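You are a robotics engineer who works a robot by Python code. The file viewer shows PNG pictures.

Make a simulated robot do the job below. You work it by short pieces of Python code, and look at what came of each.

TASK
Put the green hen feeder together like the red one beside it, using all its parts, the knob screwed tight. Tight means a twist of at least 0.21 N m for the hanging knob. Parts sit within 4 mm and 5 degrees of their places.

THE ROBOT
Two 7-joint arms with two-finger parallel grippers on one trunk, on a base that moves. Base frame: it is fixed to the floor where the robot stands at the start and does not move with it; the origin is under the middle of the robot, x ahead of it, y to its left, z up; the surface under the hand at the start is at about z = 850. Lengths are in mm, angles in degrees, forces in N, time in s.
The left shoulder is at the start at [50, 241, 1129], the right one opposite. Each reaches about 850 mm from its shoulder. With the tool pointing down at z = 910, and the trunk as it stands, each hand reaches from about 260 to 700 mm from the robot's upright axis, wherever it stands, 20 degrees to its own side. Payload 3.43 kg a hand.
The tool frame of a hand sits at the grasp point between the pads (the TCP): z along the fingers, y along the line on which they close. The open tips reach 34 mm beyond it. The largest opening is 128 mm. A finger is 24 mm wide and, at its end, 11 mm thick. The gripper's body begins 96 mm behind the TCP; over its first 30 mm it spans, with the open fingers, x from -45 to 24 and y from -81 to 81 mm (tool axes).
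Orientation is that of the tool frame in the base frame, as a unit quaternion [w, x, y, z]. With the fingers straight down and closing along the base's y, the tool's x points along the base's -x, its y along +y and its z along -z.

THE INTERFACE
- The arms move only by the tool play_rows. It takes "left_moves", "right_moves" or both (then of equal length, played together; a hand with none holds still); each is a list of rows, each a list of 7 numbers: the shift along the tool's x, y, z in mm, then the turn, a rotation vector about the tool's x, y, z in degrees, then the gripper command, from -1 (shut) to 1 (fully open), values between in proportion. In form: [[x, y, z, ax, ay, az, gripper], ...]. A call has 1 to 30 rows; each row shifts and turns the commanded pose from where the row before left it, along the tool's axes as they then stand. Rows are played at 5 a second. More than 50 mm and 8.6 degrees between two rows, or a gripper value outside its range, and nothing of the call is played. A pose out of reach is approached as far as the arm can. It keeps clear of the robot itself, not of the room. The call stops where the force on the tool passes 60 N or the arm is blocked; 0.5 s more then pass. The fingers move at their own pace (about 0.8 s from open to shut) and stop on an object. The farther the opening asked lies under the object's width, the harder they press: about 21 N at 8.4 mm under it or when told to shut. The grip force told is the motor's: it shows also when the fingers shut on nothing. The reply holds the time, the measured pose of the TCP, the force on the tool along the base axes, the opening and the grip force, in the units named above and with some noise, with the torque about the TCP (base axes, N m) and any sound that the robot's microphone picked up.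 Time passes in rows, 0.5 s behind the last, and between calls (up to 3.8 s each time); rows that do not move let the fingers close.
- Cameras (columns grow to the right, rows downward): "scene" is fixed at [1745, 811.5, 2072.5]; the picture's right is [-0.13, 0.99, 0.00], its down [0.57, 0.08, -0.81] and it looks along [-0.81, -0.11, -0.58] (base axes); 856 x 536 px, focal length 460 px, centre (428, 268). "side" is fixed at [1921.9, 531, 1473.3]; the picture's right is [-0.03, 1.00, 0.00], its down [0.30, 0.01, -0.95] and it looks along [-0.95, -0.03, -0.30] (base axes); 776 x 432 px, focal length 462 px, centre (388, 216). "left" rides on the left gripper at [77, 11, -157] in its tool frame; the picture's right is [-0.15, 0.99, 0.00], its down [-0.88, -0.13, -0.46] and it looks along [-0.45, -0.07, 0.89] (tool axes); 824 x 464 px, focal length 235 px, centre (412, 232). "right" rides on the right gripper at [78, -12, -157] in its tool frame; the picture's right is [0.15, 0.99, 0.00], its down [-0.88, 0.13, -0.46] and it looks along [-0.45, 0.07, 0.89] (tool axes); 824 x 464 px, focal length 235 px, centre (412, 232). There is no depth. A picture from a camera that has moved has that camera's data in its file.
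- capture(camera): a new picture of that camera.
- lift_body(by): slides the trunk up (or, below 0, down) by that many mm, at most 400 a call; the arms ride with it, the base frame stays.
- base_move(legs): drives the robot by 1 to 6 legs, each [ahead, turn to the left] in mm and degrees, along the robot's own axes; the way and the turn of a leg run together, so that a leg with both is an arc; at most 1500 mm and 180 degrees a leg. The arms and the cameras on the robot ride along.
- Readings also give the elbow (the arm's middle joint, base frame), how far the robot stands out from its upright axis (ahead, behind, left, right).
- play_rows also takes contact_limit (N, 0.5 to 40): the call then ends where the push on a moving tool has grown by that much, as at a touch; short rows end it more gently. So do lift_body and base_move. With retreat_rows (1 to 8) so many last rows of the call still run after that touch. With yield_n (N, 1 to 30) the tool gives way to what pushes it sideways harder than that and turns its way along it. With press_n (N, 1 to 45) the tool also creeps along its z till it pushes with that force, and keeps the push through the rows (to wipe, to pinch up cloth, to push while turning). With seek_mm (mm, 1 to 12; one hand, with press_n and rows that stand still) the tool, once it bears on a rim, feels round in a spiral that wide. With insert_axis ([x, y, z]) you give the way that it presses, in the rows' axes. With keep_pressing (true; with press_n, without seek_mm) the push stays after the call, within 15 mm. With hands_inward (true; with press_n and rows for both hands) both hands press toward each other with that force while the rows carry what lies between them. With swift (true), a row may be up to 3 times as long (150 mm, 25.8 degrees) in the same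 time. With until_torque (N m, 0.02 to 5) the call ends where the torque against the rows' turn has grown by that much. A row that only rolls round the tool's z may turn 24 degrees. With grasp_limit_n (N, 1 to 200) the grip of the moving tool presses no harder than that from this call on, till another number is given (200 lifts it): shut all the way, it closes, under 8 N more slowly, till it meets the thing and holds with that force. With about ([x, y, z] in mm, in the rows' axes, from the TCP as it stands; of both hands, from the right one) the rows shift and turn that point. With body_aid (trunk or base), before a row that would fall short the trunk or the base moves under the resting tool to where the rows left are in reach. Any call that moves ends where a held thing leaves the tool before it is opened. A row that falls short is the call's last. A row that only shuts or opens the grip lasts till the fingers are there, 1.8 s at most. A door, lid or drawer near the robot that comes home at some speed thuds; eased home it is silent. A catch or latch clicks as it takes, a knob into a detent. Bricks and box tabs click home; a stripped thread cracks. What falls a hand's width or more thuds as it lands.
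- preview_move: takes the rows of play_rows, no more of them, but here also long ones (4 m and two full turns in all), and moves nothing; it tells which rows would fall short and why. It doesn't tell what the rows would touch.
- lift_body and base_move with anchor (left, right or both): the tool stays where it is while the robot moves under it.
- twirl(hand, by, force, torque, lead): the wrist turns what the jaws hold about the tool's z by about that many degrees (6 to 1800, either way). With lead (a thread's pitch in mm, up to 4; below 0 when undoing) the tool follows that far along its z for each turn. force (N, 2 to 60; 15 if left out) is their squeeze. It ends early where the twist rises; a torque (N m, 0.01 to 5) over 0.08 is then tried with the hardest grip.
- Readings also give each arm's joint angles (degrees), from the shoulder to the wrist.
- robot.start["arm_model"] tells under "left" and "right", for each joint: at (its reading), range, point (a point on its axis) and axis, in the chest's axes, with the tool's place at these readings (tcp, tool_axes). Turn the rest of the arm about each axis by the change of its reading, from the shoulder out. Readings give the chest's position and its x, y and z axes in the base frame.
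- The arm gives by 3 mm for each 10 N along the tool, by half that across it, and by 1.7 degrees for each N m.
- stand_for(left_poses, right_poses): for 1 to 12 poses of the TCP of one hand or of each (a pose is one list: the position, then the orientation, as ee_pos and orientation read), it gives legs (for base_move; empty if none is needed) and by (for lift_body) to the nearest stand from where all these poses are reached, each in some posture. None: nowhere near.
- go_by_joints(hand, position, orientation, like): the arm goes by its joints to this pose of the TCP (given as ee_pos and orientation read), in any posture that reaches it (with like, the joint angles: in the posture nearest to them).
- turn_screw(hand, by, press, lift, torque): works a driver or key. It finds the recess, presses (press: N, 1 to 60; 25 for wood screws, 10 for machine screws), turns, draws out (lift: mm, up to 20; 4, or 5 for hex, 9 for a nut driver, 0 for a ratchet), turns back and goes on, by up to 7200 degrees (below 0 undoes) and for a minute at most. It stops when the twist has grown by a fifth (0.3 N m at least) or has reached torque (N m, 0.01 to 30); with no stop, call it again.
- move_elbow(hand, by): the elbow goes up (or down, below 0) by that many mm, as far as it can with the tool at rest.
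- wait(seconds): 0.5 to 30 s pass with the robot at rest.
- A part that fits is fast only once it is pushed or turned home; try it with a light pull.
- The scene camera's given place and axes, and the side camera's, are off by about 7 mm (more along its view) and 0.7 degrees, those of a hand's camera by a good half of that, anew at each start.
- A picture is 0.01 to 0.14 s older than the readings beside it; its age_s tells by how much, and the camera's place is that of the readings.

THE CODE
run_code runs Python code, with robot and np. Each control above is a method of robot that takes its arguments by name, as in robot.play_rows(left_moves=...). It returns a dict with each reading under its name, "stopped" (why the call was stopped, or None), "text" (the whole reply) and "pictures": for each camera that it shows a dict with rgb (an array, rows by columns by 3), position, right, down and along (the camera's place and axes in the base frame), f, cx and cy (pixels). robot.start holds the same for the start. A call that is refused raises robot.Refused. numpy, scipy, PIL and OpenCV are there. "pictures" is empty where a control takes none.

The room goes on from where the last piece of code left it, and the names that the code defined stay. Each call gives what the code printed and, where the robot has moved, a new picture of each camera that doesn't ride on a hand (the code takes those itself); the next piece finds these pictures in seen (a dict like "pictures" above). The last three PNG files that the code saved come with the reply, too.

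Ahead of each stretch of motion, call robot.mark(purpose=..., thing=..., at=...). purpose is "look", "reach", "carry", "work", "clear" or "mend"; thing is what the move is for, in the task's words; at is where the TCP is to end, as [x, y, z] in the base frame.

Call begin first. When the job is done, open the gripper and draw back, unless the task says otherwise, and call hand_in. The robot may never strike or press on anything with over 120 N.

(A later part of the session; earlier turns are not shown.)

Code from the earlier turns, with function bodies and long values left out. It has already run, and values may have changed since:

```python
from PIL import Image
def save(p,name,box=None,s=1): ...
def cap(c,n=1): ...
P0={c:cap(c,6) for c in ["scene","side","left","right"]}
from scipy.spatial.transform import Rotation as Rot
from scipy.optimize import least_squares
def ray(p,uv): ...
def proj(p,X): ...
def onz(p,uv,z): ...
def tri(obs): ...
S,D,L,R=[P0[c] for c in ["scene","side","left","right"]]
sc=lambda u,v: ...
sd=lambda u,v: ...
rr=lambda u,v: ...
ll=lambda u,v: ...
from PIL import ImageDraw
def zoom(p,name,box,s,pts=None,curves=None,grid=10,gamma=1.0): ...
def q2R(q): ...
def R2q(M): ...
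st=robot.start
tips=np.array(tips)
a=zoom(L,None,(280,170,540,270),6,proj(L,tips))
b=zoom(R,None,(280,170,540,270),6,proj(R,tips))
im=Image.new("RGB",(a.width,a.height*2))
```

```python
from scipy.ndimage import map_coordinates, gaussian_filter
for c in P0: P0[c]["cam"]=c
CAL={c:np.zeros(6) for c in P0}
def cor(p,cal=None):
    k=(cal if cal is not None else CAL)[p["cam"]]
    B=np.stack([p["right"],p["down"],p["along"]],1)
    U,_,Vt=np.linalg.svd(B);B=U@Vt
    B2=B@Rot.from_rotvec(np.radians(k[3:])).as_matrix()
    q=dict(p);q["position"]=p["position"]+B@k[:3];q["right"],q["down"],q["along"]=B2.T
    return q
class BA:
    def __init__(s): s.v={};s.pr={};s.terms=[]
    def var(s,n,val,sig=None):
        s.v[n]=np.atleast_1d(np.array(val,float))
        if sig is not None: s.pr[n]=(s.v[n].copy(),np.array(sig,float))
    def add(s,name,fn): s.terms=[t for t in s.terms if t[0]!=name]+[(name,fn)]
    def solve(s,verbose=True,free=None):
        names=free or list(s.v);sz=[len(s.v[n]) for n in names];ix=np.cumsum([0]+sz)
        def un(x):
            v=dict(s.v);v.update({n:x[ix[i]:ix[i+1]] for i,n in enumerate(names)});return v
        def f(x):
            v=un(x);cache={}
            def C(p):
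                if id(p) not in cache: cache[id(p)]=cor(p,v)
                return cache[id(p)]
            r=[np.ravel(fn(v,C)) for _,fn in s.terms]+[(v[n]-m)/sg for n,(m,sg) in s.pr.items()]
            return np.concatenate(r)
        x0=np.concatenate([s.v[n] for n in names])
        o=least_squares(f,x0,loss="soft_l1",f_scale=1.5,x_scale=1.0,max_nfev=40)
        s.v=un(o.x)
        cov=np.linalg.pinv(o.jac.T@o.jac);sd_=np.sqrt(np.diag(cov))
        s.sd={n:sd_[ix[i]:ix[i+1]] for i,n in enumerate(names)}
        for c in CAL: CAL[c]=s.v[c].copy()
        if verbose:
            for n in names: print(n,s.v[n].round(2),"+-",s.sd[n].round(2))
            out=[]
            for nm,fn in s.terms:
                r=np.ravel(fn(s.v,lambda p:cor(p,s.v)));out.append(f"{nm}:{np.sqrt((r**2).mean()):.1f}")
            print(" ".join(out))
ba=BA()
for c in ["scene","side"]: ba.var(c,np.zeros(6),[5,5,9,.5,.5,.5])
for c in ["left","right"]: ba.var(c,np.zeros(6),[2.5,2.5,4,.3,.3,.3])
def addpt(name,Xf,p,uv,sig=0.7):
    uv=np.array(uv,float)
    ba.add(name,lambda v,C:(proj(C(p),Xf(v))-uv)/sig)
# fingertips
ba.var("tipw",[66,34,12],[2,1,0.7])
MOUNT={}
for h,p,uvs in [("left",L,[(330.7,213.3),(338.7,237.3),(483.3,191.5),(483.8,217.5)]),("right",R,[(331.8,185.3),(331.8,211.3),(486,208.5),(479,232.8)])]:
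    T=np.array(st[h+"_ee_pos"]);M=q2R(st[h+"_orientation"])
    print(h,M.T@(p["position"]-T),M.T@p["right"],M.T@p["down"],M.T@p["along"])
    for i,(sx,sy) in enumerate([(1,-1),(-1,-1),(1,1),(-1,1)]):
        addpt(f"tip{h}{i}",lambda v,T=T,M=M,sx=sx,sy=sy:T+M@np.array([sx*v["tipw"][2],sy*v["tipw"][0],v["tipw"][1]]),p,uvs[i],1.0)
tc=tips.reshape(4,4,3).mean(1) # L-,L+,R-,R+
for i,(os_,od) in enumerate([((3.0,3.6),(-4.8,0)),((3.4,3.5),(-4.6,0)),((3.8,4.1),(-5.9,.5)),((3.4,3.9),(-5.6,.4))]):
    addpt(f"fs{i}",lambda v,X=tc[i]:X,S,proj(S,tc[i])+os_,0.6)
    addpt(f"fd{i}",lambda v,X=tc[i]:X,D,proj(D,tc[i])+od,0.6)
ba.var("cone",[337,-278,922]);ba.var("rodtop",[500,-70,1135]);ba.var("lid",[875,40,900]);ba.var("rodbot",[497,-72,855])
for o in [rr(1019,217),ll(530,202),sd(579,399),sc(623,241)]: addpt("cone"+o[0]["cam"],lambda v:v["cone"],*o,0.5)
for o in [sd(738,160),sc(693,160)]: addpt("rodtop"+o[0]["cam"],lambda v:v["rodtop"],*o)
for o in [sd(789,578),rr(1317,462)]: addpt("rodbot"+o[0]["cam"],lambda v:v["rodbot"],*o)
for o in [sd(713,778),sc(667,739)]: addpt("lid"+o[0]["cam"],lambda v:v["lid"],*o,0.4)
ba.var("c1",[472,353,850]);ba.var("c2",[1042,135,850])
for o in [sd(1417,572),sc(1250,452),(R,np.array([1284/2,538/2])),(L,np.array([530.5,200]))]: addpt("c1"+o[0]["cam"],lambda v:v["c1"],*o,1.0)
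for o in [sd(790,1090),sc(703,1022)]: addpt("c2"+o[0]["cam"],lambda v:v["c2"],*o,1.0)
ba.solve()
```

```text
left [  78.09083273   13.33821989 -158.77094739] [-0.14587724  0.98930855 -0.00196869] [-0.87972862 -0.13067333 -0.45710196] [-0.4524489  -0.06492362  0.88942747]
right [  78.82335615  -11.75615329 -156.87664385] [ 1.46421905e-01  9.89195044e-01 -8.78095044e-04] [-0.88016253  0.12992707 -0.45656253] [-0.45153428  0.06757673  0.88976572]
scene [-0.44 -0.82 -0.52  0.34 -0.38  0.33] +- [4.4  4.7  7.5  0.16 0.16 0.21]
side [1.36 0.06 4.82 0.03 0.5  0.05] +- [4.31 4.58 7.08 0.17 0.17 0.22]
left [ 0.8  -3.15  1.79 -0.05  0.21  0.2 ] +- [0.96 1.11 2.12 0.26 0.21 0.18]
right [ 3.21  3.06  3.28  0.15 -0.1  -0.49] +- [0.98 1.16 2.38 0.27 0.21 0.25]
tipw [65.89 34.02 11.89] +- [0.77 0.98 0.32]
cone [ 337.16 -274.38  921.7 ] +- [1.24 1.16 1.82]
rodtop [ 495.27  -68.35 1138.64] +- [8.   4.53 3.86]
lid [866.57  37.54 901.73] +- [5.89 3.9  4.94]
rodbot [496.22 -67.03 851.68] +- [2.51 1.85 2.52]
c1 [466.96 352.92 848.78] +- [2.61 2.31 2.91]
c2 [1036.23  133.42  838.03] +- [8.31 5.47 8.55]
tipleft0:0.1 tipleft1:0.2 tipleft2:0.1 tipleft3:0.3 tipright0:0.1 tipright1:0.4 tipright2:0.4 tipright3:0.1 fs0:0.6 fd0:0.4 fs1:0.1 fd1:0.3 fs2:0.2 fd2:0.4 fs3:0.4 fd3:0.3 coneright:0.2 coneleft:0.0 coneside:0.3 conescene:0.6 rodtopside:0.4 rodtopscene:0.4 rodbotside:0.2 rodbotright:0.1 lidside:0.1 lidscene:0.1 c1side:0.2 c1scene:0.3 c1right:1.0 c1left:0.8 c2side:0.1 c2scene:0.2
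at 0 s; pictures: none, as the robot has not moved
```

```python
for i in range(4):
    r=robot.capture(camera="left");p=r["pictures"]["left"];print(p["position"],p["along"],p["right"])
print(r.keys())
print(st["left_ee_pos"],st["left_orientation"],st["right_ee_pos"],st["right_orientation"])
print(st["pictures"].keys())
Sc,Dc,Lc,Rc=[cor(p) for p in (S,D,L,R)]
def circ(c,z,r,a0=0,a1=360,n=72):
    a=np.radians(np.linspace(a0,a1,n,endpoint=False))
    return np.stack([c[0]+r*np.cos(a),c[1]+r*np.sin(a),np.full(n,z)],1)
def fitc(obs,z0,fixc=None,fixz=False):
    # obs: list of (cam,uv); horizontal circle
    def f(x):
        z=z0 if fixz else x[2]; c=fixc if fixc is not None else x[:2]
        return [np.linalg.norm(onz(cor(p),uv,z)[:2]-c)-x[3] for p,uv in obs]
    X=np.array([onz(cor(p),uv,z0) for p,uv in obs]);m=X.mean(0)
    o=least_squares(f,[m[0],m[1],z0,np.linalg.norm(X[:,:2]-m[:2],axis=1).mean()])
    return o.x.round(1),np.round(o.fun,1)
print("pan rim",fitc([sc(602,425),sc(660,345),sc(800,296),sc(640,490),sd(571,545),sd(700,462),sd(840,446),rr(1130,495),rr(1340,311),rr(1200,365),rr(1165,600),ll(800,320),ll(1213,385),ll(1050,533),ll(980,182)],900))
print("cone base",fitc([rr(936,180),rr(1035,76),rr(1142,180),rr(1040,286),ll(526,125),ll(600,66),ll(737,200),ll(670,256),sd(503,510),sc(574,318),sc(706,288),sc(620,339)],852))
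print("hopper top",fitc([sc(764,418),sc(1018,365),sc(860,475),sc(930,316),sd(851,383),sd(1175,362),sd(1000,425),sd(1050,326)],1050))
print("hopper bot",fitc([sd(922,700),sd(1030,737),sd(1160,675),sc(920,642),sc(1000,610),ll(1362,403)],850,fixz=True))
print("ring outer",fitc([sc(216,665),sc(300,728),sc(561,565),sc(460,493),sc(450,692),sd(516,695),sd(200,848),sd(400,800),rr(975,542),ll(1003,575)],853))
print("ring collar top",fitc([sc(271,605),sc(420,502),sc(487,548),sc(340,648),sd(415,665),sd(320,630),sd(200,752),sd(330,728)],885))
print("lid",fitc([sc(540,820),sc(822,750),sc(730,675),sc(640,888),sd(519,895),sd(917,825),sd(650,962),sd(810,765)],860))
print("red rim",fitc([sc(120,410),sc(450,325),sc(385,271),rr(395,345),rr(560,211),rr(852,460),ll(178,380),ll(520,609),sd(347,490)],900))
print("red lid",fitc([sc(73,222),sc(341,165),sc(250,126),sc(160,258),sd(243,235),sd(85,288),rr(42,545),rr(200,450),ll(240,790),ll(120,849)],1100))
print("knob",onz(Rc,(349.3,249),851),onz(Rc,(348.5,252),872))
```

```text
[ 274.9  135.9 1300.6] [ 0.4508 -0.0658 -0.8902] [ 1.439e-01  9.896e-01 -3.000e-04]
[ 274.9  135.9 1300.6] [ 0.4508 -0.0658 -0.8902] [ 1.439e-01  9.896e-01 -3.000e-04]
[ 274.9  135.9 1300.6] [ 0.4508 -0.0658 -0.8902] [ 1.439e-01  9.896e-01 -3.000e-04]
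[ 274.9  135.9 1300.6] [ 0.4508 -0.0658 -0.8902] [ 1.439e-01  9.896e-01 -3.000e-04]
dict_keys(['stopped', 'text', 'taken', 'pictures'])
[352.7, 122.4, 1141.7] [-0.001, -0.001, 1.0, -0.001] [308.3, -209.6, 1142.4] [0.0, -0.001, 1.0, -0.001]
dict_keys(['scene', 'right', 'left', 'side'])
pan rim (array([497.8, -66. , 898.6, 131.2]), array([-1.8, -4.8, -0.9,  5.4, -2.2,  4. ,  0.1, -1.7,  1.3, -0.1,  3.2,
        0.7, -2.7, -1.9,  1.3]))
cone base (array([ 337.6, -274.9,  851.3,   60.1]), array([ 0. ,  0.6,  0.6,  0.5, -0.3, -0. ,  1.1, -0.4,  0.8, -0.4, -1.5,
       -0.9]))
hopper top (array([ 646.3,  143.7, 1048.4,   91.6]), array([ 0.2,  1.6, -1.3, -1.7,  0.7, -0.7,  0.6,  0.7]))
hopper bot (array([647.5, 142.9, 850. ,  69. ]), array([ 0.1,  2.9,  2.5, -2.2, -2.6, -0.8]))
ring outer (array([ 728.5, -280. ,  848.6,  125. ]), array([-0.2, -1.6, -0.3,  2.8, -2.1,  1.2,  1.2,  4.5, -2.2, -3.3]))
ring collar top (array([ 720.6, -285.4,  877.3,   78.9]), array([-1.4,  0.1, -1. ,  0.1, -1.9,  1.9, -0.1,  2.3]))
lid (array([861.6,  35.1, 854.3,  96.9]), array([ 0.2, -0.4, -1.8, -2.3, -0.6, -0.2,  2.7,  2.3]))
red rim (array([ 509.7, -503. ,  897.1,  131.4]), array([-3. ,  0.2, -1.7,  3.5,  0.2,  0.3, -0.7,  0.9,  0.2]))
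red lid (array([ 510.2, -503.5, 1079.7,   98.5]), array([-2.2,  2.5,  0.8, -7.1, -0.7,  6.8,  3.4, -4.3, -3. ,  3.7]))
knob [ 522.47273318 -315.94559626  851.        ] [ 516.65433283 -312.73882171  872.        ]
at 0 s; pictures: none, as the robot has not moved
```

```python
for h in ["left","right"]:
    p=st["pictures"][h];T=np.array(st[h+"_ee_pos"]);M=q2R(st[h+"_orientation"])
    print(h,p["position"],M.T@(p["position"]-T),M.T@p["right"],M.T@p["down"],M.T@p["along"])
    print(np.abs(p["rgb"].astype(float)-P0[h]["rgb"]).mean())
print(st["text"])
def ori(yaw=0,tilt=0,side=0):
    # yaw about base z; tilt>0: fingers point ahead (wrist nearer the robot, camera underneath)
    M0=np.diag([-1.,1,-1])
    return Rot.from_euler("z",yaw,degrees=True).as_matrix()@Rot.from_euler("y",-tilt,degrees=True).as_matrix()@Rot.from_euler("x",side,degrees=True).as_matrix()@M0
def pose(p,M): return [float(x) for x in p]+R2q(M)
print(ori(0,45))
def sf(**k):
    try:
        r=robot.stand_for(**k);print(r["text"])
    except robot.Refused as e: print("ref",e)
sf(right_poses=[pose([337,-275,912],ori(20,45)),pose([497,-67,1220],ori(20,45)),pose([497,-67,915],ori(20,45))])
sf(left_poses=[pose([863,36,900],ori(-15,0))])
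sf(left_poses=[pose([863,36,900],ori(-15,30))])
sf(left_poses=[pose([863,36,900],ori(-15,45))])
sf(right_poses=[pose([722,-362,890],ori(0,35))])
sf(left_poses=[pose([646,235,1040],ori(0,0)),pose([646,235,1340],ori(0,0)),pose([497,25,1340],ori(0,0))])
```

```text
left [ 274.9  135.9 1300.6] [  78.09083273   13.33821989 -158.77094739] [-0.14587724  0.98930855 -0.00196869] [-0.87972862 -0.13067333 -0.45710196] [-0.4524489  -0.06492362  0.88942747]
4.400844632295502
right [ 229.5 -221.2 1299.3] [  78.82335615  -11.75615329 -156.87664385] [ 1.46421905e-01  9.89195044e-01 -8.78095044e-04] [-0.88016253  0.12992707 -0.45656253] [-0.45153428  0.06757673  0.88976572]
3.0401270087043857
t: 0.0
left_ee_pos: [352.7, 122.4, 1141.7]
left_orientation: [-0.001, -0.001, 1.0, -0.001]
left_contact_force: [-1.0, -0.1, -0.1]
left_torque: [0.0, -0.08, -0.01]
left_grip_width: 128.1
left_finger_force: 0.2
left_joint angles: [112.8, 31.2, -69.0, 103.4, -60.7, 115.2, -97.3]
left_elbow: [301.7, 387.6, 1241.4]
right_ee_pos: [308.3, -209.6, 1142.4]
right_orientation: [0.0, -0.001, 1.0, -0.001]
right_contact_force: [-0.3, 0.0, -0.3]
right_torque: [0.0, -0.01, -0.04]
right_grip_width: 128.0
right_finger_force: 0.0
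right_joint angles: [-10.1, 139.4, 45.4, 115.3, -35.1, 89.0, -130.1]
right_elbow: [107.9, -433.9, 1367.5]
trunk travel left (down, up): [-300.0, 101.0]
robot x, y, heading: [-0.6, 1.3, 0.1]
stands out: [397.0, 280.0, 452.0, 504.0]
chest position: [0.4, -0.4, 1128.1]
chest axes: [[1.0, 0.0, 0.0], [0.0, 1.0, 0.0], [0.0, 0.0, 1.0]]
[[-0.70710678  0.          0.70710678]
 [ 0.          1.          0.        ]
 [-0.70710678  0.         -0.70710678]]
legs: [[-75.0, 0.0]]
by: 0.0
legs: [[0.0, 45.0], [212.1, 0.0], [0.0, -135.0]]
by: 0.0
legs: [[0.0, -26.6], [167.7, 0.0], [0.0, 11.6]]
by: 0.0
legs: [[150.0, 0.0], [0.0, -15.0]]
by: 0.0
legs: [[75.0, 0.0]]
by: 0.0
legs: [[150.0, 0.0], [0.0, -30.0]]
by: 100.0
at 0 s; pictures: scene, side
```

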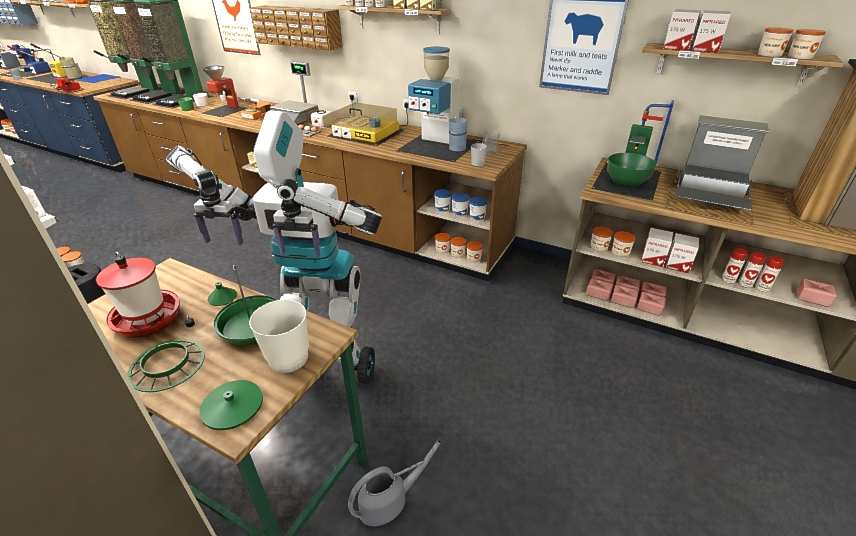

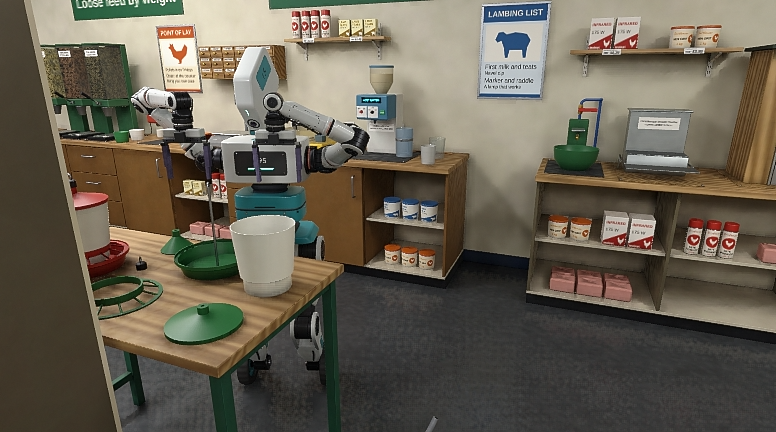

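```python
AM=st["arm_model"]
def fk(h,q,full=False):
    m=AM[h];Rm=np.eye(3);t=np.zeros(3);pts=[];axs=[]
    for i in range(7):
        a=np.array(m["axis"][i]);a=a/np.linalg.norm(a);p=np.array(m["point"][i])
        pts.append(Rm@p+t);axs.append(Rm@a)
        th=np.radians(q[i]-m["at"][i]);K=np.array([[0,-a[2],a[1]],[a[2],0,-a[0]],[-a[1],a[0],0]])
        Ri=np.eye(3)+np.sin(th)*K+(1-np.cos(th))*K@K
        t=Rm@(p-Ri@p)+t;Rm=Rm@Ri
    X=Rm@np.array(m["tcp"])+t;M=Rm@np.array(m["tool_axes"]).T
    return (X,M,np.array(pts),np.array(axs)) if full else (X,M)
def ik(h,X,M,q0,base=(0,0,0),cz=1128.5,it=60):
    Rb=Rot.from_euler("z",base[2],degrees=True).as_matrix()
    Xc=Rb.T@(np.array(X,float)-[base[0],base[1],cz]);Mc=Rb.T@M
    lo,hi=np.array(AM[h]["range"]).T;q=np.array(q0,float)
    for k in range(it):
        x,m,pts,axs=fk(h,q,True)
        e=np.r_[Xc-x,200*Rot.from_matrix(Mc@m.T).as_rotvec()]
        J=np.vstack([np.cross(axs,x-pts).T,200*axs.T])
        n=np.linalg.norm(e)
        if n>60:e=e*60/n
        Ji=J.T@np.linalg.inv(J@J.T+25*np.eye(6))
        mid=(lo+hi)/2;u=(q-mid)/(hi-mid)
        g=-0.15*u**7*(k<it-10)
        dq=Ji@e+(np.eye(7)-Ji@J)@g
        q=np.clip(q+np.degrees(dq),lo,hi)
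    x,m,pts,axs=fk(h,q,True)
    err=np.linalg.norm(np.r_[Xc-x,200*Rot.from_matrix(Mc@m.T).as_rotvec()])
    W=lambda p:(Rb@p+[base[0],base[1],cz]).round()
    return q,err,np.minimum(q-lo,hi-q).min(),W(pts[3]),W(pts[5])
def chain(h,poses,q0=None,base=(0,0,0),cz=1128.5):
    q=np.array(q0 if q0 is not None else AM[h]["at"])
    for nm,X,M in poses:
        q,e,mg,el,wr=ik(h,X,M,q,base,cz)
        print(f"{nm:10s} err{e:5.1f} marg{mg:4.0f}",q.round().astype(int),"el",el,"wr",wr)
    return q
def tcp(c,M,d=26): return np.array(c,float)-M[:,2]*d
for yaw in (40,60,80):
    M=ori(yaw,35);print(yaw)
    chain("right",[("cone",tcp([337,-275,915],M),M),("up",tcp([400,-200,1220],M),M),("over",tcp([497,-67,1220],M),M),("down",tcp([497,-67,920],M),M)])
# robot's front
print(tri([(Lc,np.array([433/2,28/2])),(Rc,np.array([1074/2,93/2]))]),tri([(Sc,np.array([281.4,258.8])),(Rc,np.array([1074/2,93/2]))]),tri([(Sc,np.array([314.9,261.5])),(Rc,np.array([1304/2,141/2]))]))
print("knees",tri([(Lc,np.array([650/2,190/2])),(Rc,np.array([893/2,205/2]))]),tri([(Lc,np.array([808/2,162/2])),(Rc,np.array([1040/2,228/2]))]))
```

```text
40
cone       err 46.2 marg   0 [ -38   64   49  144  -94   75 -172] el [ -14. -527. 1026.] wr [ 228. -381. 1128.]
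up         err  0.0 marg   8 [ -32  119   84  108  -56   87 -164] el [ 142. -503. 1269.] wr [ 285. -297. 1435.]
over       err  0.0 marg   1 [ -44  146   85   90  -63   77 -159] el [ 235. -400. 1321.] wr [ 382. -164. 1435.]
down       err  0.0 marg   2 [ -55  145   50  120 -102   35 -130] el [ 271. -408. 1269.] wr [ 382. -164. 1135.]
60
cone       err119.0 marg   0 [ -10   54   31  136  -87   96 -172] el [  36. -498.  954.] wr [ 262. -405. 1130.]
up         err 30.6 marg   0 [ -64  121  119  100  -58  100 -172] el [ 205. -496. 1215.] wr [ 325. -330. 1435.]
over       err 27.0 marg   0 [ -63  146  110   83  -68   90 -172] el [ 287. -397. 1256.] wr [ 422. -197. 1435.]
down       err 16.7 marg   0 [ -66  136   62  112  -80   39 -172] el [ 269. -443. 1216.] wr [ 422. -197. 1135.]
80
cone       err178.8 marg   0 [   8   46   21  125  -85  113 -172] el [  97. -470.  924.] wr [ 311. -423. 1130.]
up         err 83.1 marg   0 [  93   39  -25   89  -67  115 -172] el [ 293. -432. 1160.] wr [ 380. -351. 1436.]
over       err 94.4 marg   0 [  99   20  -38   71  -84  113 -172] el [ 340. -334. 1192.] wr [ 471. -215. 1435.]
down       err120.9 marg   0 [  67   40  -58  100  -89   78 -172] el [ 281. -429. 1041.] wr [ 471. -215. 1135.]
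(array([136.9, -76.6, 929.4]), [[-0.1, -0.3], [-0.1, 0.2]]) (array([137.2, -77. , 928.3]), [[0.2, -0.2], [-0.9, 0.7]]) (array([138.5,  79.5, 928.2]), [[0.2, -0.3], [-1.8, 1.0]])
knees (array([ 189.4, -119.8,  453.8]), [[0.0, 0.2], [0.0, -0.2]]) (array([184.8, 128.6, 431. ]), [[-0.0, -0.4], [-0.2, 0.4]])
at 0 s; pictures: none, as the robot has not moved
```

```python
def slerpM(A,B,t): return A@Rot.from_rotvec(Rot.from_matrix(A.T@B).as_rotvec()*t).as_matrix()
def trace(h,poses,q0=None,base=(0,0,0),cz=1128.5,n=4):
    q=np.array(q0 if q0 is not None else AM[h]["at"],float)
    x,m=fk(h,q);Rb=Rot.from_euler("z",base[2],degrees=True).as_matrix();x=Rb@x+[base[0],base[1],cz];m=Rb@m
    out=[]
    for nm,X,M in poses:
        me=0;mm=999
        for t in np.linspace(0,1,n+1)[1:]:
            q,e,mg,el,wr=ik(h,x+(X-x)*t,slerpM(m,M,t),q,base,cz,it=30);me=max(me,e);mm=min(mm,mg)
        x,m=np.array(X,float),M;out.append((nm,me,mm,q.copy(),el,wr))
    return out
def show(o):
    for nm,me,mm,q,el,wr in o: print(f"  {nm:8s} err{me:5.1f} marg{mm:4.0f}",q.round().astype(int),"el",el,"wr",wr)
for h,yaw,tilt,yaw2 in [("right",-90,-45,-90),("right",-120,-45,-120),("right",-100,-40,-130),("right",-70,-40,-110),("left",-70,35,-60),("left",-50,35,-50),("right",-90,35,-40),("right",-120,35,-20),("right",30,30,20)]:
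    M=ori(yaw,tilt);M2=ori(yaw2,tilt);print(h,yaw,tilt,yaw2)
    show(trace(h,[("cone",tcp([337,-275,915],M),M),("over",tcp([497,-67,1220],M2),M2),("down",tcp([497,-67,920],M2),M2)]))
```

```text
right -90 -45 -90
  cone     err  0.0 marg  19 [-15  76  19 115 -59  82 -70] el [  51. -544. 1059.] wr [ 337. -460. 1100.]
  over     err  3.9 marg   0 [-45 147  65  69 -19  80 -56] el [ 246. -395. 1314.] wr [ 497. -257. 1405.]
  down     err  0.0 marg   3 [-61 144  43  93 -13  42 -84] el [ 283. -414. 1240.] wr [ 497. -252. 1105.]
right -120 -45 -120
  cone     err  0.0 marg  10 [-29  54  43 134 -80  81 -37] el [ -20. -500.  972.] wr [ 244. -435. 1100.]
  over     err  0.0 marg   7 [-32 140  61  93 -36  57 -17] el [ 190. -426. 1335.] wr [ 404. -227. 1405.]
  down     err  0.0 marg   8 [-53 139  38 116 -66  12  -8] el [ 253. -433. 1264.] wr [ 404. -227. 1105.]
right -100 -40 -130
  cone     err  0.0 marg  19 [  4 117 -25 123 -27  47 -88] el [  58. -521. 1264.] wr [ 308. -441. 1116.]
  over     err  0.0 marg   3 [-30 144  63  93 -43  61  -1] el [ 189. -409. 1350.] wr [ 389. -196. 1421.]
  down     err  0.0 marg   6 [-54 141  44 120 -98  23  34] el [ 259. -426. 1265.] wr [ 389. -196. 1121.]
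right -70 -40 -110
  cone     err  0.0 marg  17 [ -32  112   16  107  -34   72 -102] el [ 129. -527. 1220.] wr [ 395. -433. 1116.]
  over     err  0.0 marg   2 [-37 145  64  82 -30  69 -30] el [ 214. -405. 1335.] wr [ 439. -225. 1421.]
  down     err  0.0 marg   6 [-56 141  43 108 -44  25 -37] el [ 263. -427. 1256.] wr [ 439. -225. 1121.]
left -70 35 -60
  cone     err  0.0 marg  11 [ 101  -12  -98   95 -105   52 -134] el [ 344.  156. 1182.] wr [ 286. -134. 1130.]
  over     err  0.0 marg   1 [ 115   13  -67   73  -78   89 -171] el [ 324.  292. 1266.] wr [ 422.   63. 1435.]
  down     err  0.0 marg   6 [  94   25  -94  103  -99   54 -158] el [ 340.  352. 1148.] wr [ 422.   63. 1135.]
left -50 35 -50
  cone     err  0.0 marg   4 [ 104  -19  -98   94 -112   63 -106] el [ 328.  120. 1195.] wr [ 240. -160. 1130.]
  over     err  0.0 marg  13 [ 120   14  -73   77  -77   85 -159] el [ 311.  295. 1288.] wr [ 400.   48. 1435.]
  down     err  0.0 marg  19 [  98   22  -98  106 -106   55 -139] el [ 341.  341. 1168.] wr [ 400.   48. 1135.]
right -90 35 -40
  cone     err  4.8 marg   0 [-59 147  57 127 -80  98  -6] el [ 285. -396. 1259.] wr [ 339. -129. 1131.]
  over     err194.1 marg   0 [-39 147  79  81 -73 105 -75] el [ 224. -394. 1336.] wr [ 404. -189. 1463.]
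  down     err185.3 marg   0 [-66 147  70 107 -99  92 -43] el [ 300. -394. 1232.] wr [ 426. -127. 1178.]
right -120 35 -20
  cone     err  5.0 marg   0 [-60 147  54 112 -67  99   7] el [ 289. -396. 1252.] wr [ 414. -151. 1130.]
  over     err139.6 marg   0 [-39 147  82  87 -76  98 -92] el [ 222. -393. 1338.] wr [ 374. -164. 1458.]
  down     err133.0 marg   0 [ -66  147   70  115 -109   85  -60] el [ 300. -394. 1232.] wr [ 388. -114. 1168.]
right 30 30 20
  cone     err 36.8 marg   0 [ -27   69   39  144 -100   82 -163] el [  19. -536. 1035.] wr [ 241. -362. 1140.]
  over     err 50.4 marg   0 [ -41  147   83   87  -67   85 -138] el [ 229. -393. 1332.] wr [ 380. -164. 1454.]
  down     err 19.7 marg   0 [ -63  147   63  118 -105   57 -107] el [ 294. -395. 1244.] wr [ 378. -122. 1149.]
at 0 s; pictures: none, as the robot has not moved
```

```python
def o2(psi,t,top=True,side=0):
    # fingers point toward heading psi, slanted t from vertical; camera on top or underneath
    return ori(psi-180,-t,side) if top else ori(psi,t,side)
def lft(psi): return np.array([-np.sin(np.radians(psi)),np.cos(np.radians(psi)),0])
RING=np.array([722,-283,868.]);PAN=np.array([497,-67,0.]);HOP=np.array([646,143,1030.]);LID=np.array([863,36,893.])
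qc=[-53,139,38,116,-66,12,-8]
for p1,p2,t in [(20,50,35),(20,60,40),(10,40,35),(30,70,35)]:
    print("ring",p1,p2,t);M=o2(p1,t);M2=o2(p2,t)
    show(trace("right",[("ring",tcp(RING+79*lft(p1),M),M),("over",tcp(PAN+[0,0,1190]+79*lft(p2),M2),M2),("down",tcp(PAN+[0,0,912]+79*lft(p2),M2),M2)],qc))
for base,cz in [((0,0,0),1128.5),((120,0,-10),1128.5),((120,0,-10),1225)]:
  print("=====",base,cz)
  for top,p1,p2,t,sg in [(False,-10,-35,40,1),(False,-10,-35,40,-1),(False,-10,-45,55,1),(True,-20,-50,45,1),(True,-20,-50,45,-1)]:
    print("hop",top,p1,p2,t,sg);M=o2(p1,t,top);M2=o2(p2,t,top)
    if top: M=ori(p1+180,-t);M2=ori(p2+180,-t)
    ps=[("hop",tcp(HOP+sg*88*lft(p1),M,15),M),("over",tcp(PAN+[0,0,1340]+sg*88*lft(p2),M2,15),M2),("down",tcp(PAN+[0,0,1060]+sg*88*lft(p2),M2,15),M2)]
    if top: ps=[("mid",np.array([450,220,1200.]),ori(80,-20))]+ps
    show(trace("left",ps,None,base,cz))
```

```text
ring 20 50 35
  ring     err 44.7 marg   0 [-66 147  43  76 -73  28  21] el [ 300. -399. 1224.] wr [ 552. -285. 1106.]
  over     err  0.0 marg   1 [-36 146  77 102 -54  66  19] el [ 213. -397. 1342.] wr [ 340. -131. 1405.]
  down     err  1.2 marg   0 [ -58  147   56  127 -108   36   54] el [ 285. -396. 1260.] wr [ 340. -132. 1127.]
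ring 20 60 40
  ring     err 25.6 marg   0 [-66 147  40  81 -84  21  31] el [ 300. -399. 1223.] wr [ 537. -279. 1082.]
  over     err  0.0 marg   5 [-34 140  72 106 -47  59   3] el [ 195. -427. 1331.] wr [ 344. -173. 1391.]
  down     err  0.0 marg   5 [ -55  142   47  128 -106   23   39] el [ 264. -420. 1264.] wr [ 344. -173. 1113.]
ring 10 40 35
  ring     err 79.2 marg   0 [-66 147  46  75 -86  33  42] el [ 300. -398. 1225.] wr [ 557. -280. 1121.]
  over     err 22.7 marg   0 [-39 147  82 101 -62  69  34] el [ 222. -393. 1338.] wr [ 335. -124. 1410.]
  down     err 18.1 marg   0 [ -66  147   65  126 -114   49   68] el [ 299. -395. 1232.] wr [ 336. -115. 1129.]
ring 30 70 35
  ring     err 18.7 marg   0 [-66 147  39  76 -53  26  -7] el [ 300. -399. 1223.] wr [ 552. -299. 1093.]
  over     err  0.0 marg   5 [-35 141  71  99 -39  67 -13] el [ 203. -419. 1332.] wr [ 371. -181. 1405.]
  down     err  0.0 marg   5 [-53 142  47 123 -73  26  -1] el [ 260. -422. 1269.] wr [ 371. -181. 1127.]
===== (0, 0, 0) 1128.5
hop False -10 -35 40 1
  hop      err  0.0 marg  17 [ 107   46  -97   89 -102   62 -142] el [ 272.  449. 1192.] wr [ 502.  258. 1222.]
  over     err  0.0 marg   9 [ 132   11  -76   53  -78   91 -163] el [ 277.  280. 1337.] wr [ 415.   98. 1532.]
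  down     err  0.0 marg  18 [ 109   30  -91  103  -98   64 -136] el [ 313.  379. 1220.] wr [ 415.   98. 1252.]
hop False -10 -35 40 -1
  hop      err  0.0 marg  18 [ 110   24 -100   90 -106   67 -118] el [ 325.  347. 1226.] wr [ 472.   84. 1222.]
  over     err  0.0 marg  18 [ 140   -5  -76   54  -75   90 -145] el [ 245.  194. 1365.] wr [ 314.  -47. 1532.]
  down     err  0.0 marg  24 [ 119    6  -93  103 -100   66 -110] el [ 323.  253. 1276.] wr [ 314.  -47. 1252.]
hop False -10 -45 55 1
  hop      err  0.0 marg  18 [ 103   53  -98  103 -124   50 -126] el [ 246.  478. 1170.] wr [ 459.  265. 1174.]
  over     err  0.0 marg   7 [ 123   22  -70   72  -82   75 -165] el [ 294.  340. 1293.] wr [ 414.  141. 1484.]
  down     err  0.0 marg  13 [ 104   38  -92  109 -109   44 -141] el [ 298.  418. 1188.] wr [ 414.  141. 1204.]
hop True -20 -50 45 1
  mid      err  0.0 marg  11 [ 136   42 -107   74  -42  104  -61] el [ 225.  434. 1299.] wr [ 464.  300. 1422.]
  hop      err  0.0 marg  26 [106  48 -99  88 -97  51  24] el [ 264.  459. 1187.] wr [ 509.  286. 1207.]
  over     err  0.0 marg  32 [129  12 -78  50 -68  83  -1] el [ 286.  288. 1325.] wr [ 450.  126. 1517.]
  down     err  0.0 marg  40 [104  32 -88  98 -91  55  20] el [ 314.  390. 1194.] wr [ 450.  126. 1237.]
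hop True -20 -50 45 -1
  mid      err  0.0 marg  11 [ 136   42 -107   74  -42  104  -61] el [ 225.  434. 1299.] wr [ 464.  300. 1422.]
  hop      err  0.0 marg  29 [ 111   31 -103  100 -110   57   58] el [ 308.  386. 1223.] wr [ 449.  121. 1207.]
  over     err  0.0 marg  30 [135   7 -73  70 -72  81  27] el [ 265.  258. 1352.] wr [ 315.   12. 1517.]
  down     err  0.0 marg  30 [ 113   17  -90  114 -104   58   58] el [ 329.  313. 1245.] wr [ 316.   12. 1237.]
===== (120, 0, -10) 1128.5
hop False -10 -35 40 1
  hop      err  0.0 marg  15 [ 113   77  -95  127 -107   75 -127] el [ 345.  507. 1163.] wr [ 502.  258. 1222.]
  over     err  0.0 marg  19 [ 143   30  -78   87  -69   96 -138] el [ 398.  337. 1352.] wr [ 415.   98. 1532.]
  down     err  0.0 marg   9 [ 119   45  -90  135  -98   74 -110] el [ 447.  396. 1241.] wr [ 415.   98. 1252.]
hop False -10 -35 40 -1
  hop      err  0.0 marg  17 [ 119   42 -102  126 -108   80  -94] el [ 455.  384. 1243.] wr [ 472.   84. 1222.]
  over     err  0.0 marg  19 [ 148    6  -74   78  -69   96 -121] el [ 369.  216. 1396.] wr [ 314.  -47. 1532.]
  down     err  0.0 marg  19 [129   8 -90 125 -95  75 -82] el [ 452.  211. 1324.] wr [ 314.  -47. 1252.]
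hop False -10 -45 55 1
  hop      err  0.0 marg   6 [ 106   85  -96  138 -128   65 -118] el [ 309.  524. 1140.] wr [ 459.  265. 1174.]
  over     err  0.0 marg   7 [ 132   40  -68  101  -79   84 -141] el [ 421.  379. 1301.] wr [ 414.  141. 1484.]
  down     err  0.0 marg   1 [ 105   56  -86  143 -118   62 -117] el [ 434.  440. 1179.] wr [ 414.  141. 1204.]
hop True -20 -50 45 1
  mid      err  0.0 marg   4 [143  69 -93 107 -39 111 -33] el [ 337.  494. 1231.] wr [ 464.  300. 1422.]
  hop      err  0.0 marg  15 [ 107   81  -91  126 -106   64   39] el [ 326.  517. 1147.] wr [ 509.  286. 1207.]
  over     err  0.0 marg  20 [136  34 -74  88 -68  88  27] el [ 417.  354. 1324.] wr [ 450.  126. 1517.]
  down     err  0.0 marg  11 [ 110   52  -86  133 -100   63   48] el [ 442.  424. 1199.] wr [ 450.  126. 1237.]
hop True -20 -50 45 -1
  mid      err  0.0 marg   4 [143  69 -93 107 -39 111 -33] el [ 337.  494. 1231.] wr [ 464.  300. 1422.]
  hop      err  0.0 marg   9 [ 113   51  -96  135 -115   76   78] el [ 441.  422. 1209.] wr [ 449.  121. 1207.]
  over     err  0.0 marg  12 [143  16 -68  91 -69  89  52] el [ 396.  265. 1376.] wr [ 315.   12. 1517.]
  down     err  0.0 marg   8 [ 123   18  -87  136 -104   71   89] el [ 472.  263. 1294.] wr [ 316.   12. 1237.]
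===== (120, 0, -10) 1225
hop False -10 -35 40 1
  hop      err  0.0 marg  14 [  98   79  -99  130 -123   65 -120] el [ 341.  511. 1233.] wr [ 502.  258. 1222.]
  over     err  0.0 marg  10 [ 134   38  -78  108  -75   89 -127] el [ 421.  370. 1405.] wr [ 415.   98. 1532.]
  down     err  0.0 marg   4 [ 106   45  -99  140 -120   71 -102] el [ 469.  392. 1285.] wr [ 415.   98. 1252.]
hop False -10 -35 40 -1
  hop      err  0.0 marg  15 [ 105   42 -107  129 -126   77  -86] el [ 477.  379. 1284.] wr [ 472.   84. 1222.]
  over     err  0.0 marg  13 [ 141   11  -76   99  -74   88 -107] el [ 405.  233. 1467.] wr [ 314.  -47. 1532.]
  down     err  0.0 marg  14 [ 120    2 -101  130 -113   73  -69] el [ 475.  174. 1379.] wr [ 314.  -47. 1252.]
hop False -10 -45 55 1
  hop      err  0.0 marg   4 [  87   85  -99  138 -152   56 -105] el [ 311.  523. 1219.] wr [ 459.  265. 1174.]
  over     err  0.0 marg   1 [ 123   48  -70  120  -86   76 -132] el [ 429.  410. 1352.] wr [ 414.  141. 1484.]
  down     err  8.1 marg   0 [  85   57  -91  144 -145   60 -112] el [ 438.  440. 1210.] wr [ 419.  140. 1204.]
hop True -20 -50 45 1
  mid      err  0.0 marg  13 [131  80 -92 123 -48 102 -36] el [ 318.  516. 1273.] wr [ 464.  300. 1422.]
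  hop      err  0.0 marg  14 [  91   83  -94  128 -123   52   46] el [ 320.  520. 1224.] wr [ 509.  286. 1207.]
  over     err  0.0 marg  12 [125  42 -72 108 -76  81  36] el [ 437.  386. 1368.] wr [ 450.  126. 1517.]
  down     err  0.0 marg   7 [  93   53  -90  137 -122   59   54] el [ 451.  426. 1236.] wr [ 450.  126. 1237.]
hop True -20 -50 45 -1
  mid      err  0.0 marg  13 [131  80 -92 123 -48 102 -36] el [ 318.  516. 1273.] wr [ 464.  300. 1422.]
  hop      err  0.0 marg   3 [  94   52  -98  137 -137   76   83] el [ 455.  420. 1235.] wr [ 449.  121. 1207.]
  over     err  0.0 marg   4 [135  20 -69 111 -77  82  64] el [ 429.  280. 1440.] wr [ 316.   12. 1517.]
  down     err  0.0 marg   3 [ 112   13 -100  141 -128   73  101] el [ 502.  227. 1335.] wr [ 316.   12. 1237.]
at 0 s; pictures: none, as the robot has not moved
```

```python
LAST=dict(st)
def cur(h): return np.array(LAST[h+"_ee_pos"],float),q2R(LAST[h+"_orientation"])
def g_of(w): return float(np.clip(w/64-1,-1,1))
def rows_from(X,M,poses):
    rows=[]
    for X2,M2,g in poses:
        rows.append([float(a) for a in np.r_[M.T@(np.array(X2)-X),np.degrees(Rot.from_matrix(M.T@M2).as_rotvec()),g]])
        X,M=np.array(X2,float),M2
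    return rows
def prev(h,poses):
    X,M=cur(h)
    try: print(robot.preview_move(**{h+"_moves":rows_from(X,M,[(a,b,1) for a,b in poses])})["text"])
    except robot.Refused as e: print("refused",e)
Mc=ori(-120,-45);Mr=o2(25,35);Mr2=o2(60,35)
seq=[(np.array([320,-300,1050.]),ori(-80,-25)),(tcp([337,-275,915],Mc,80),Mc),(tcp([337,-275,915],Mc),Mc),(tcp([350,-260,1150],Mc),Mc),(tcp([497,-67,1230],Mc),Mc),(tcp([497,-67,920],Mc),Mc),(tcp([497,-67,920],Mc,100),Mc),
 (np.array([560,-200,1010.]),Mr),(tcp(RING+79*lft(25),Mr),Mr),(tcp(RING+79*lft(25),Mr)+[-60,0,320],Mr),(tcp(PAN+[0,0,1190]+79*lft(60),Mr2),Mr2),(tcp(PAN+[0,0,912]+79*lft(60),Mr2),Mr2)]
prev("right",seq)
```

```text
right hand would fall short: row 9 (row 9: joint 1, 2 at its end (1 is at the shoulder); short by 18.0 mm and 0.0 degrees; another posture of the arm reaches the last pose; with body_aid the robot looks for a place from which the rows are in reach)
at 0 s; pictures: scene, side
```

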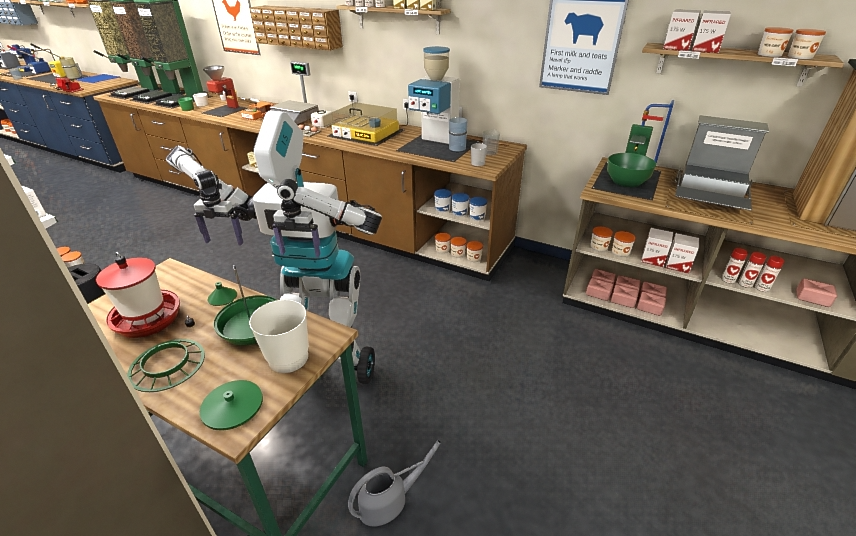

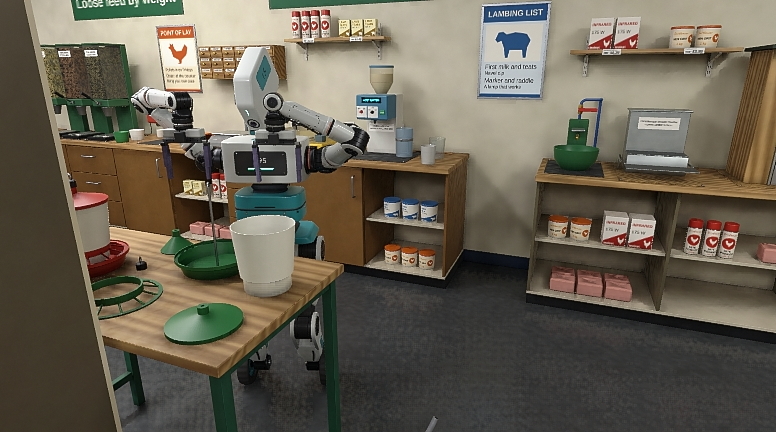

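```python
B=(100,0,0)
for yaw,t,yaw2 in [(-100,-45,-110),(-90,-45,-100),(-110,-45,-110)]:
    M=ori(yaw,t);M2=ori(yaw2,t);print("cone",yaw,t,yaw2)
    o=trace("right",[("mid",np.array([350,-290,1050.]),ori(-60,-20)),("cone",tcp([337,-275,915],M),M),("over",tcp([497,-67,1220],M2),M2),("down",tcp([497,-67,920],M2),M2)],None,B);show(o)
qc=o[-1][3]
for p1,p2,t in [(20,75,35),(20,85,40),(30,80,35)]:
    print("ring",p1,p2,t);M=o2(p1,t);M2=o2(p2,t)
    o=trace("right",[("ring",tcp(RING+79*lft(p1),M),M),("over",tcp(PAN+[0,0,1190]+79*lft(p2),M2),M2),("down",tcp(PAN+[0,0,912]+79*lft(p2),M2),M2)],qc,B);show(o)
for y in (-90,-130):
    print("knob",y);M=ori(y,0)
    show(trace("right",[("knob",np.array([522,-316,888.]),M),("up",np.array([510,-200,1190.]),M),("top",np.array([497,-67,1160.]),M)],o[-1][3],B))
for p1,p2,t,sg in [(-10,-35,40,1),(-20,-45,40,1),(-20,-45,35,-1)]:
    print("hop",p1,p2,t,sg);M=o2(p1,t,False);M2=o2(p2,t,False)
    o=trace("left",[("hop",tcp(HOP+sg*88*lft(p1),M,15),M),("over",tcp(PAN+[0,0,1340]+sg*88*lft(p2),M2,15),M2),("down",tcp(PAN+[0,0,1060]+sg*88*lft(p2),M2,15),M2)],None,B);show(o)
for p1,p2,t in [(-15,-45,45),(-10,-45,35),(0,-45,30)]:
    print("lid",p1,p2,t);M=o2(p1,t,False);M2=o2(p2,t,False)
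    show(trace("left",[("lid",tcp(LID,M),M),("over",tcp(PAN+[0,0,1200],M2),M2),("down",tcp(PAN+[0,0,1115],M2),M2)],o[-1][3],B))
```

```text
cone -100 -45 -110
  mid      err  0.0 marg  16 [ 13 112   7 128 -40  90 -82] el [ 142. -528. 1248.] wr [ 390. -360. 1272.]
  cone     err  0.0 marg   8 [ 50 122 -72 136 -36  54 -92] el [  39. -513. 1229.] wr [ 305. -457. 1100.]
  over     err  0.0 marg   5 [-18 134  54 107 -24  58 -25] el [ 230. -453. 1341.] wr [ 434. -241. 1405.]
  down     err  0.0 marg  12 [-44 134  30 132 -63  10 -19] el [ 316. -458. 1277.] wr [ 434. -241. 1105.]
cone -90 -45 -100
  mid      err  0.0 marg  16 [ 13 112   7 128 -40  90 -82] el [ 142. -528. 1248.] wr [ 390. -360. 1272.]
  cone     err  0.0 marg  12 [ 44 117 -63 131 -35  60 -96] el [  71. -526. 1224.] wr [ 337. -460. 1100.]
  over     err  0.0 marg  11 [103  44 -52 101 -59  89  -7] el [ 376. -444. 1194.] wr [ 465. -249. 1405.]
  down     err  0.0 marg  19 [ 69  61 -71 125 -82  54 -22] el [ 307. -504. 1075.] wr [ 465. -249. 1105.]
cone -110 -45 -110
  mid      err  0.0 marg  16 [ 13 112   7 128 -40  90 -82] el [ 142. -528. 1248.] wr [ 390. -360. 1272.]
  cone     err  0.0 marg   3 [ 56 128 -78 141 -38  48 -86] el [   7. -497. 1230.] wr [ 274. -449. 1100.]
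  over     err  0.0 marg   1 [-31 129  71 107 -36  63 -15] el [ 264. -469. 1307.] wr [ 434. -241. 1405.]
  down     err  0.0 marg  12 [-45 132  32 132 -67  11 -15] el [ 315. -463. 1270.] wr [ 434. -241. 1105.]
ring 20 75 35
  ring     err 92.1 marg   0 [-47 147   9 106   1  -3 -31] el [ 354. -407. 1294.] wr [ 533. -336. 1063.]
  over     err 41.4 marg   0 [-23 134  69 114 -31  65 -11] el [ 244. -451. 1338.] wr [ 382. -192. 1405.]
  down     err  0.0 marg   2 [-46 137  43 142 -91  24  16] el [ 329. -444. 1281.] wr [ 382. -192. 1127.]
ring 20 85 40
  ring     err 23.7 marg   0 [-50 147  19 108  42 -13 -83] el [ 364. -404. 1283.] wr [ 534. -284. 1067.]
  over     err 33.5 marg   0 [-16 132  55 114 -18  63 -35] el [ 221. -460. 1337.] wr [ 404. -228. 1391.]
  down     err  0.0 marg   6 [-43 132  33 138 -57  19 -33] el [ 310. -463. 1276.] wr [ 404. -228. 1113.]
ring 30 80 35
  ring     err  0.0 marg   9 [-55 138  32 104 -87  21  27] el [ 354. -441. 1250.] wr [ 552. -290. 1083.]
  over     err  0.0 marg  14 [-25 133  70 113 -29  68 -18] el [ 250. -455. 1330.] wr [ 393. -201. 1405.]
  down     err  0.0 marg   4 [-45 135  40 140 -77  23  -3] el [ 323. -449. 1281.] wr [ 393. -201. 1127.]
knob -90
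  knob     err  0.0 marg  10 [-44 130  28 111 -69  60 -50] el [ 307. -471. 1266.] wr [ 522. -316. 1124.]
  up       err  0.0 marg   1 [-32 146  62  87 -45 102 -44] el [ 298. -400. 1350.] wr [ 510. -200. 1426.]
  top      err 76.2 marg   0 [-46 147  81  89 -49  99 -23] el [ 347. -393. 1314.] wr [ 511. -160. 1410.]
knob -130
  knob     err  0.0 marg   8 [-44 131  28 111 -69  60 -10] el [ 307. -470. 1267.] wr [ 522. -316. 1124.]
  up       err  0.0 marg   1 [-32 146  62  87 -45 102  -4] el [ 298. -400. 1350.] wr [ 510. -200. 1426.]
  top      err 76.2 marg   0 [-46 147  81  88 -49  99  17] el [ 347. -393. 1314.] wr [ 511. -160. 1410.]
hop -10 -35 40 1
  hop      err  0.0 marg  17 [ 110   58  -97  114 -106   68 -129] el [ 320.  494. 1189.] wr [ 502.  258. 1222.]
  over     err  0.0 marg  23 [ 137   20  -75   76  -72   92 -146] el [ 349.  328. 1351.] wr [ 415.   98. 1532.]
  down     err  0.0 marg  21 [ 115   34  -90  123  -99   68 -119] el [ 394.  397. 1241.] wr [ 415.   98. 1252.]
hop -20 -45 40 1
  hop      err  0.0 marg  17 [ 107   59  -94  109  -99   63 -146] el [ 319.  497. 1179.] wr [ 524.  281. 1222.]
  over     err  0.0 marg  14 [ 132   19  -70   72  -72   93 -158] el [ 369.  322. 1334.] wr [ 445.  109. 1532.]
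  down     err  0.0 marg  21 [ 108   35  -85  119  -96   66 -136] el [ 401.  404. 1213.] wr [ 445.  109. 1252.]
hop -20 -45 35 -1
  hop      err  0.0 marg  18 [ 114   34  -97  113 -100   71 -117] el [ 396.  398. 1235.] wr [ 481.  110. 1236.]
  over     err  0.0 marg  21 [ 143    0  -69   68  -65   94 -141] el [ 329.  225. 1382.] wr [ 333.  -27. 1546.]
  down     err  0.0 marg  27 [ 123    7  -87  117  -91   68 -108] el [ 411.  261. 1296.] wr [ 333.  -27. 1266.]
lid -15 -45 45
  lid      err  0.0 marg  31 [  91   10 -104   55 -111   42 -135] el [ 459.  276. 1131.] wr [ 684.   84. 1078.]
  over     err  0.0 marg  33 [ 127   25  -76  111  -81   73 -128] el [ 378.  354. 1307.] wr [ 366.   64. 1385.]
  down     err  0.0 marg  21 [ 120   27  -82  123  -94   68 -119] el [ 397.  362. 1273.] wr [ 366.   64. 1300.]
lid -10 -45 35
  lid      err  0.0 marg  23 [  91    0  -99   36 -100   54 -148] el [ 460.  220. 1129.] wr [ 715.   62. 1108.]
  over     err  0.0 marg  33 [ 127   19  -75   99  -74   82 -135] el [ 386.  322. 1314.] wr [ 391.   39. 1415.]
  down     err  0.0 marg  32 [ 121   21  -80  112  -83   75 -127] el [ 403.  336. 1282.] wr [ 391.   39. 1330.]
lid 0 -45 30
  lid      err 12.5 marg  15 [  90   -8  -99   23  -99   62 -144] el [ 454.  178. 1128.] wr [ 721.   41. 1115.]
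  over     err  0.0 marg  29 [ 128   16  -76   93  -70   86 -138] el [ 387.  306. 1319.] wr [ 404.   26. 1427.]
  down     err  0.0 marg  31 [ 121   19  -81  107  -78   78 -131] el [ 405.  321. 1287.] wr [ 404.   26. 1342.]
at 0 s; pictures: none, as the robot has not moved
```

```python
def family(h,X,M,base=(0,0,0),cz=1128.5,n=60,seed=0):
    rng=np.random.default_rng(seed);lo,hi=np.array(AM[h]["range"]).T;out=[]
    Rb=Rot.from_euler("z",base[2],degrees=True).as_matrix();Xc=Rb.T@(np.array(X,float)-[base[0],base[1],cz]);Mc_=Rb.T@M
    for i in range(n):
        q0=lo+(hi-lo)*rng.uniform(.1,.9,7)
        def f(q):
            x,m=fk(h,q);return np.r_[Xc-x,200*Rot.from_matrix(Mc_@m.T).as_rotvec()]
        o=least_squares(f,q0,bounds=(lo,hi),max_nfev=60)
        if o.cost<0.1:
            x,m,pts,_=fk(h,o.x,True);out.append((o.x,np.minimum(o.x-lo,hi-o.x).min(),(Rb@pts[3]+[base[0],base[1],cz]).round()))
    return sorted(out,key=lambda a:a[0][0])
Mc=ori(-115,-45)
Xpre=tcp([337,-275,915],Mc,105)
print(Xpre)
for q,mg,el in family("right",Xpre,Mc):
    if mg>3 and abs(q[6])<120: print(q.round().astype(int),round(mg),el)
```

```text
[ 305.62219493 -342.28992012  989.24621202]
[-38  60  62 126 -63  90 -46] 18 [ -28. -519. 1012.]
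[-35  59  60 126 -64  91 -45] 18 [ -24. -517. 1005.]
[-29  58  58 126 -66  94 -44] 18 [ -15. -512.  991.]
[ 33 128 -52 126 -17  51 -91] 18 [ -37. -495. 1284.]
[ 47 122 -58 126 -29  55 -79] 18 [ -53. -512. 1239.]
[ 50 121 -60 126 -31  56 -77] 18 [ -56. -515. 1229.]
[ 62 118 -66 126 -38  60 -70] 18 [ -61. -523. 1197.]
[ 63 118 -67 126 142 -60 110] 18 [ -61. -523. 1195.]
[ 65 117 -68 126 140 -61 111] 18 [ -62. -525. 1188.]
[ 71 117 -71 126 138 -63 114] 18 [ -63. -527. 1175.]
[ 77 116 -76 126 136 -65 116] 18 [ -63. -529. 1160.]
[ 77 116 -76 126 -44  65 -64] 18 [ -63. -529. 1159.]
[ 80 115 -78 126 -46  66 -63] 18 [ -63. -529. 1152.]
[ 113  115 -100  126  -56   77  -53] 18 [ -54. -530. 1080.]
[ 136    0  114  126 -115  -94    9] 18 [ 273. -262. 1344.]
[ 140    3  117  126 -117  -89   11] 18 [ 254. -274. 1360.]
[ 144  120 -119  126  -64   91  -45] 18 [ -26. -517. 1008.]
[ 153   10  123  126 -125  -76   19] 17 [ 199. -311. 1392.]
[ 161  127 -127  126  -69  101  -41] 9 [   6. -499.  962.]
at 0 s; pictures: none, as the robot has not moved
```

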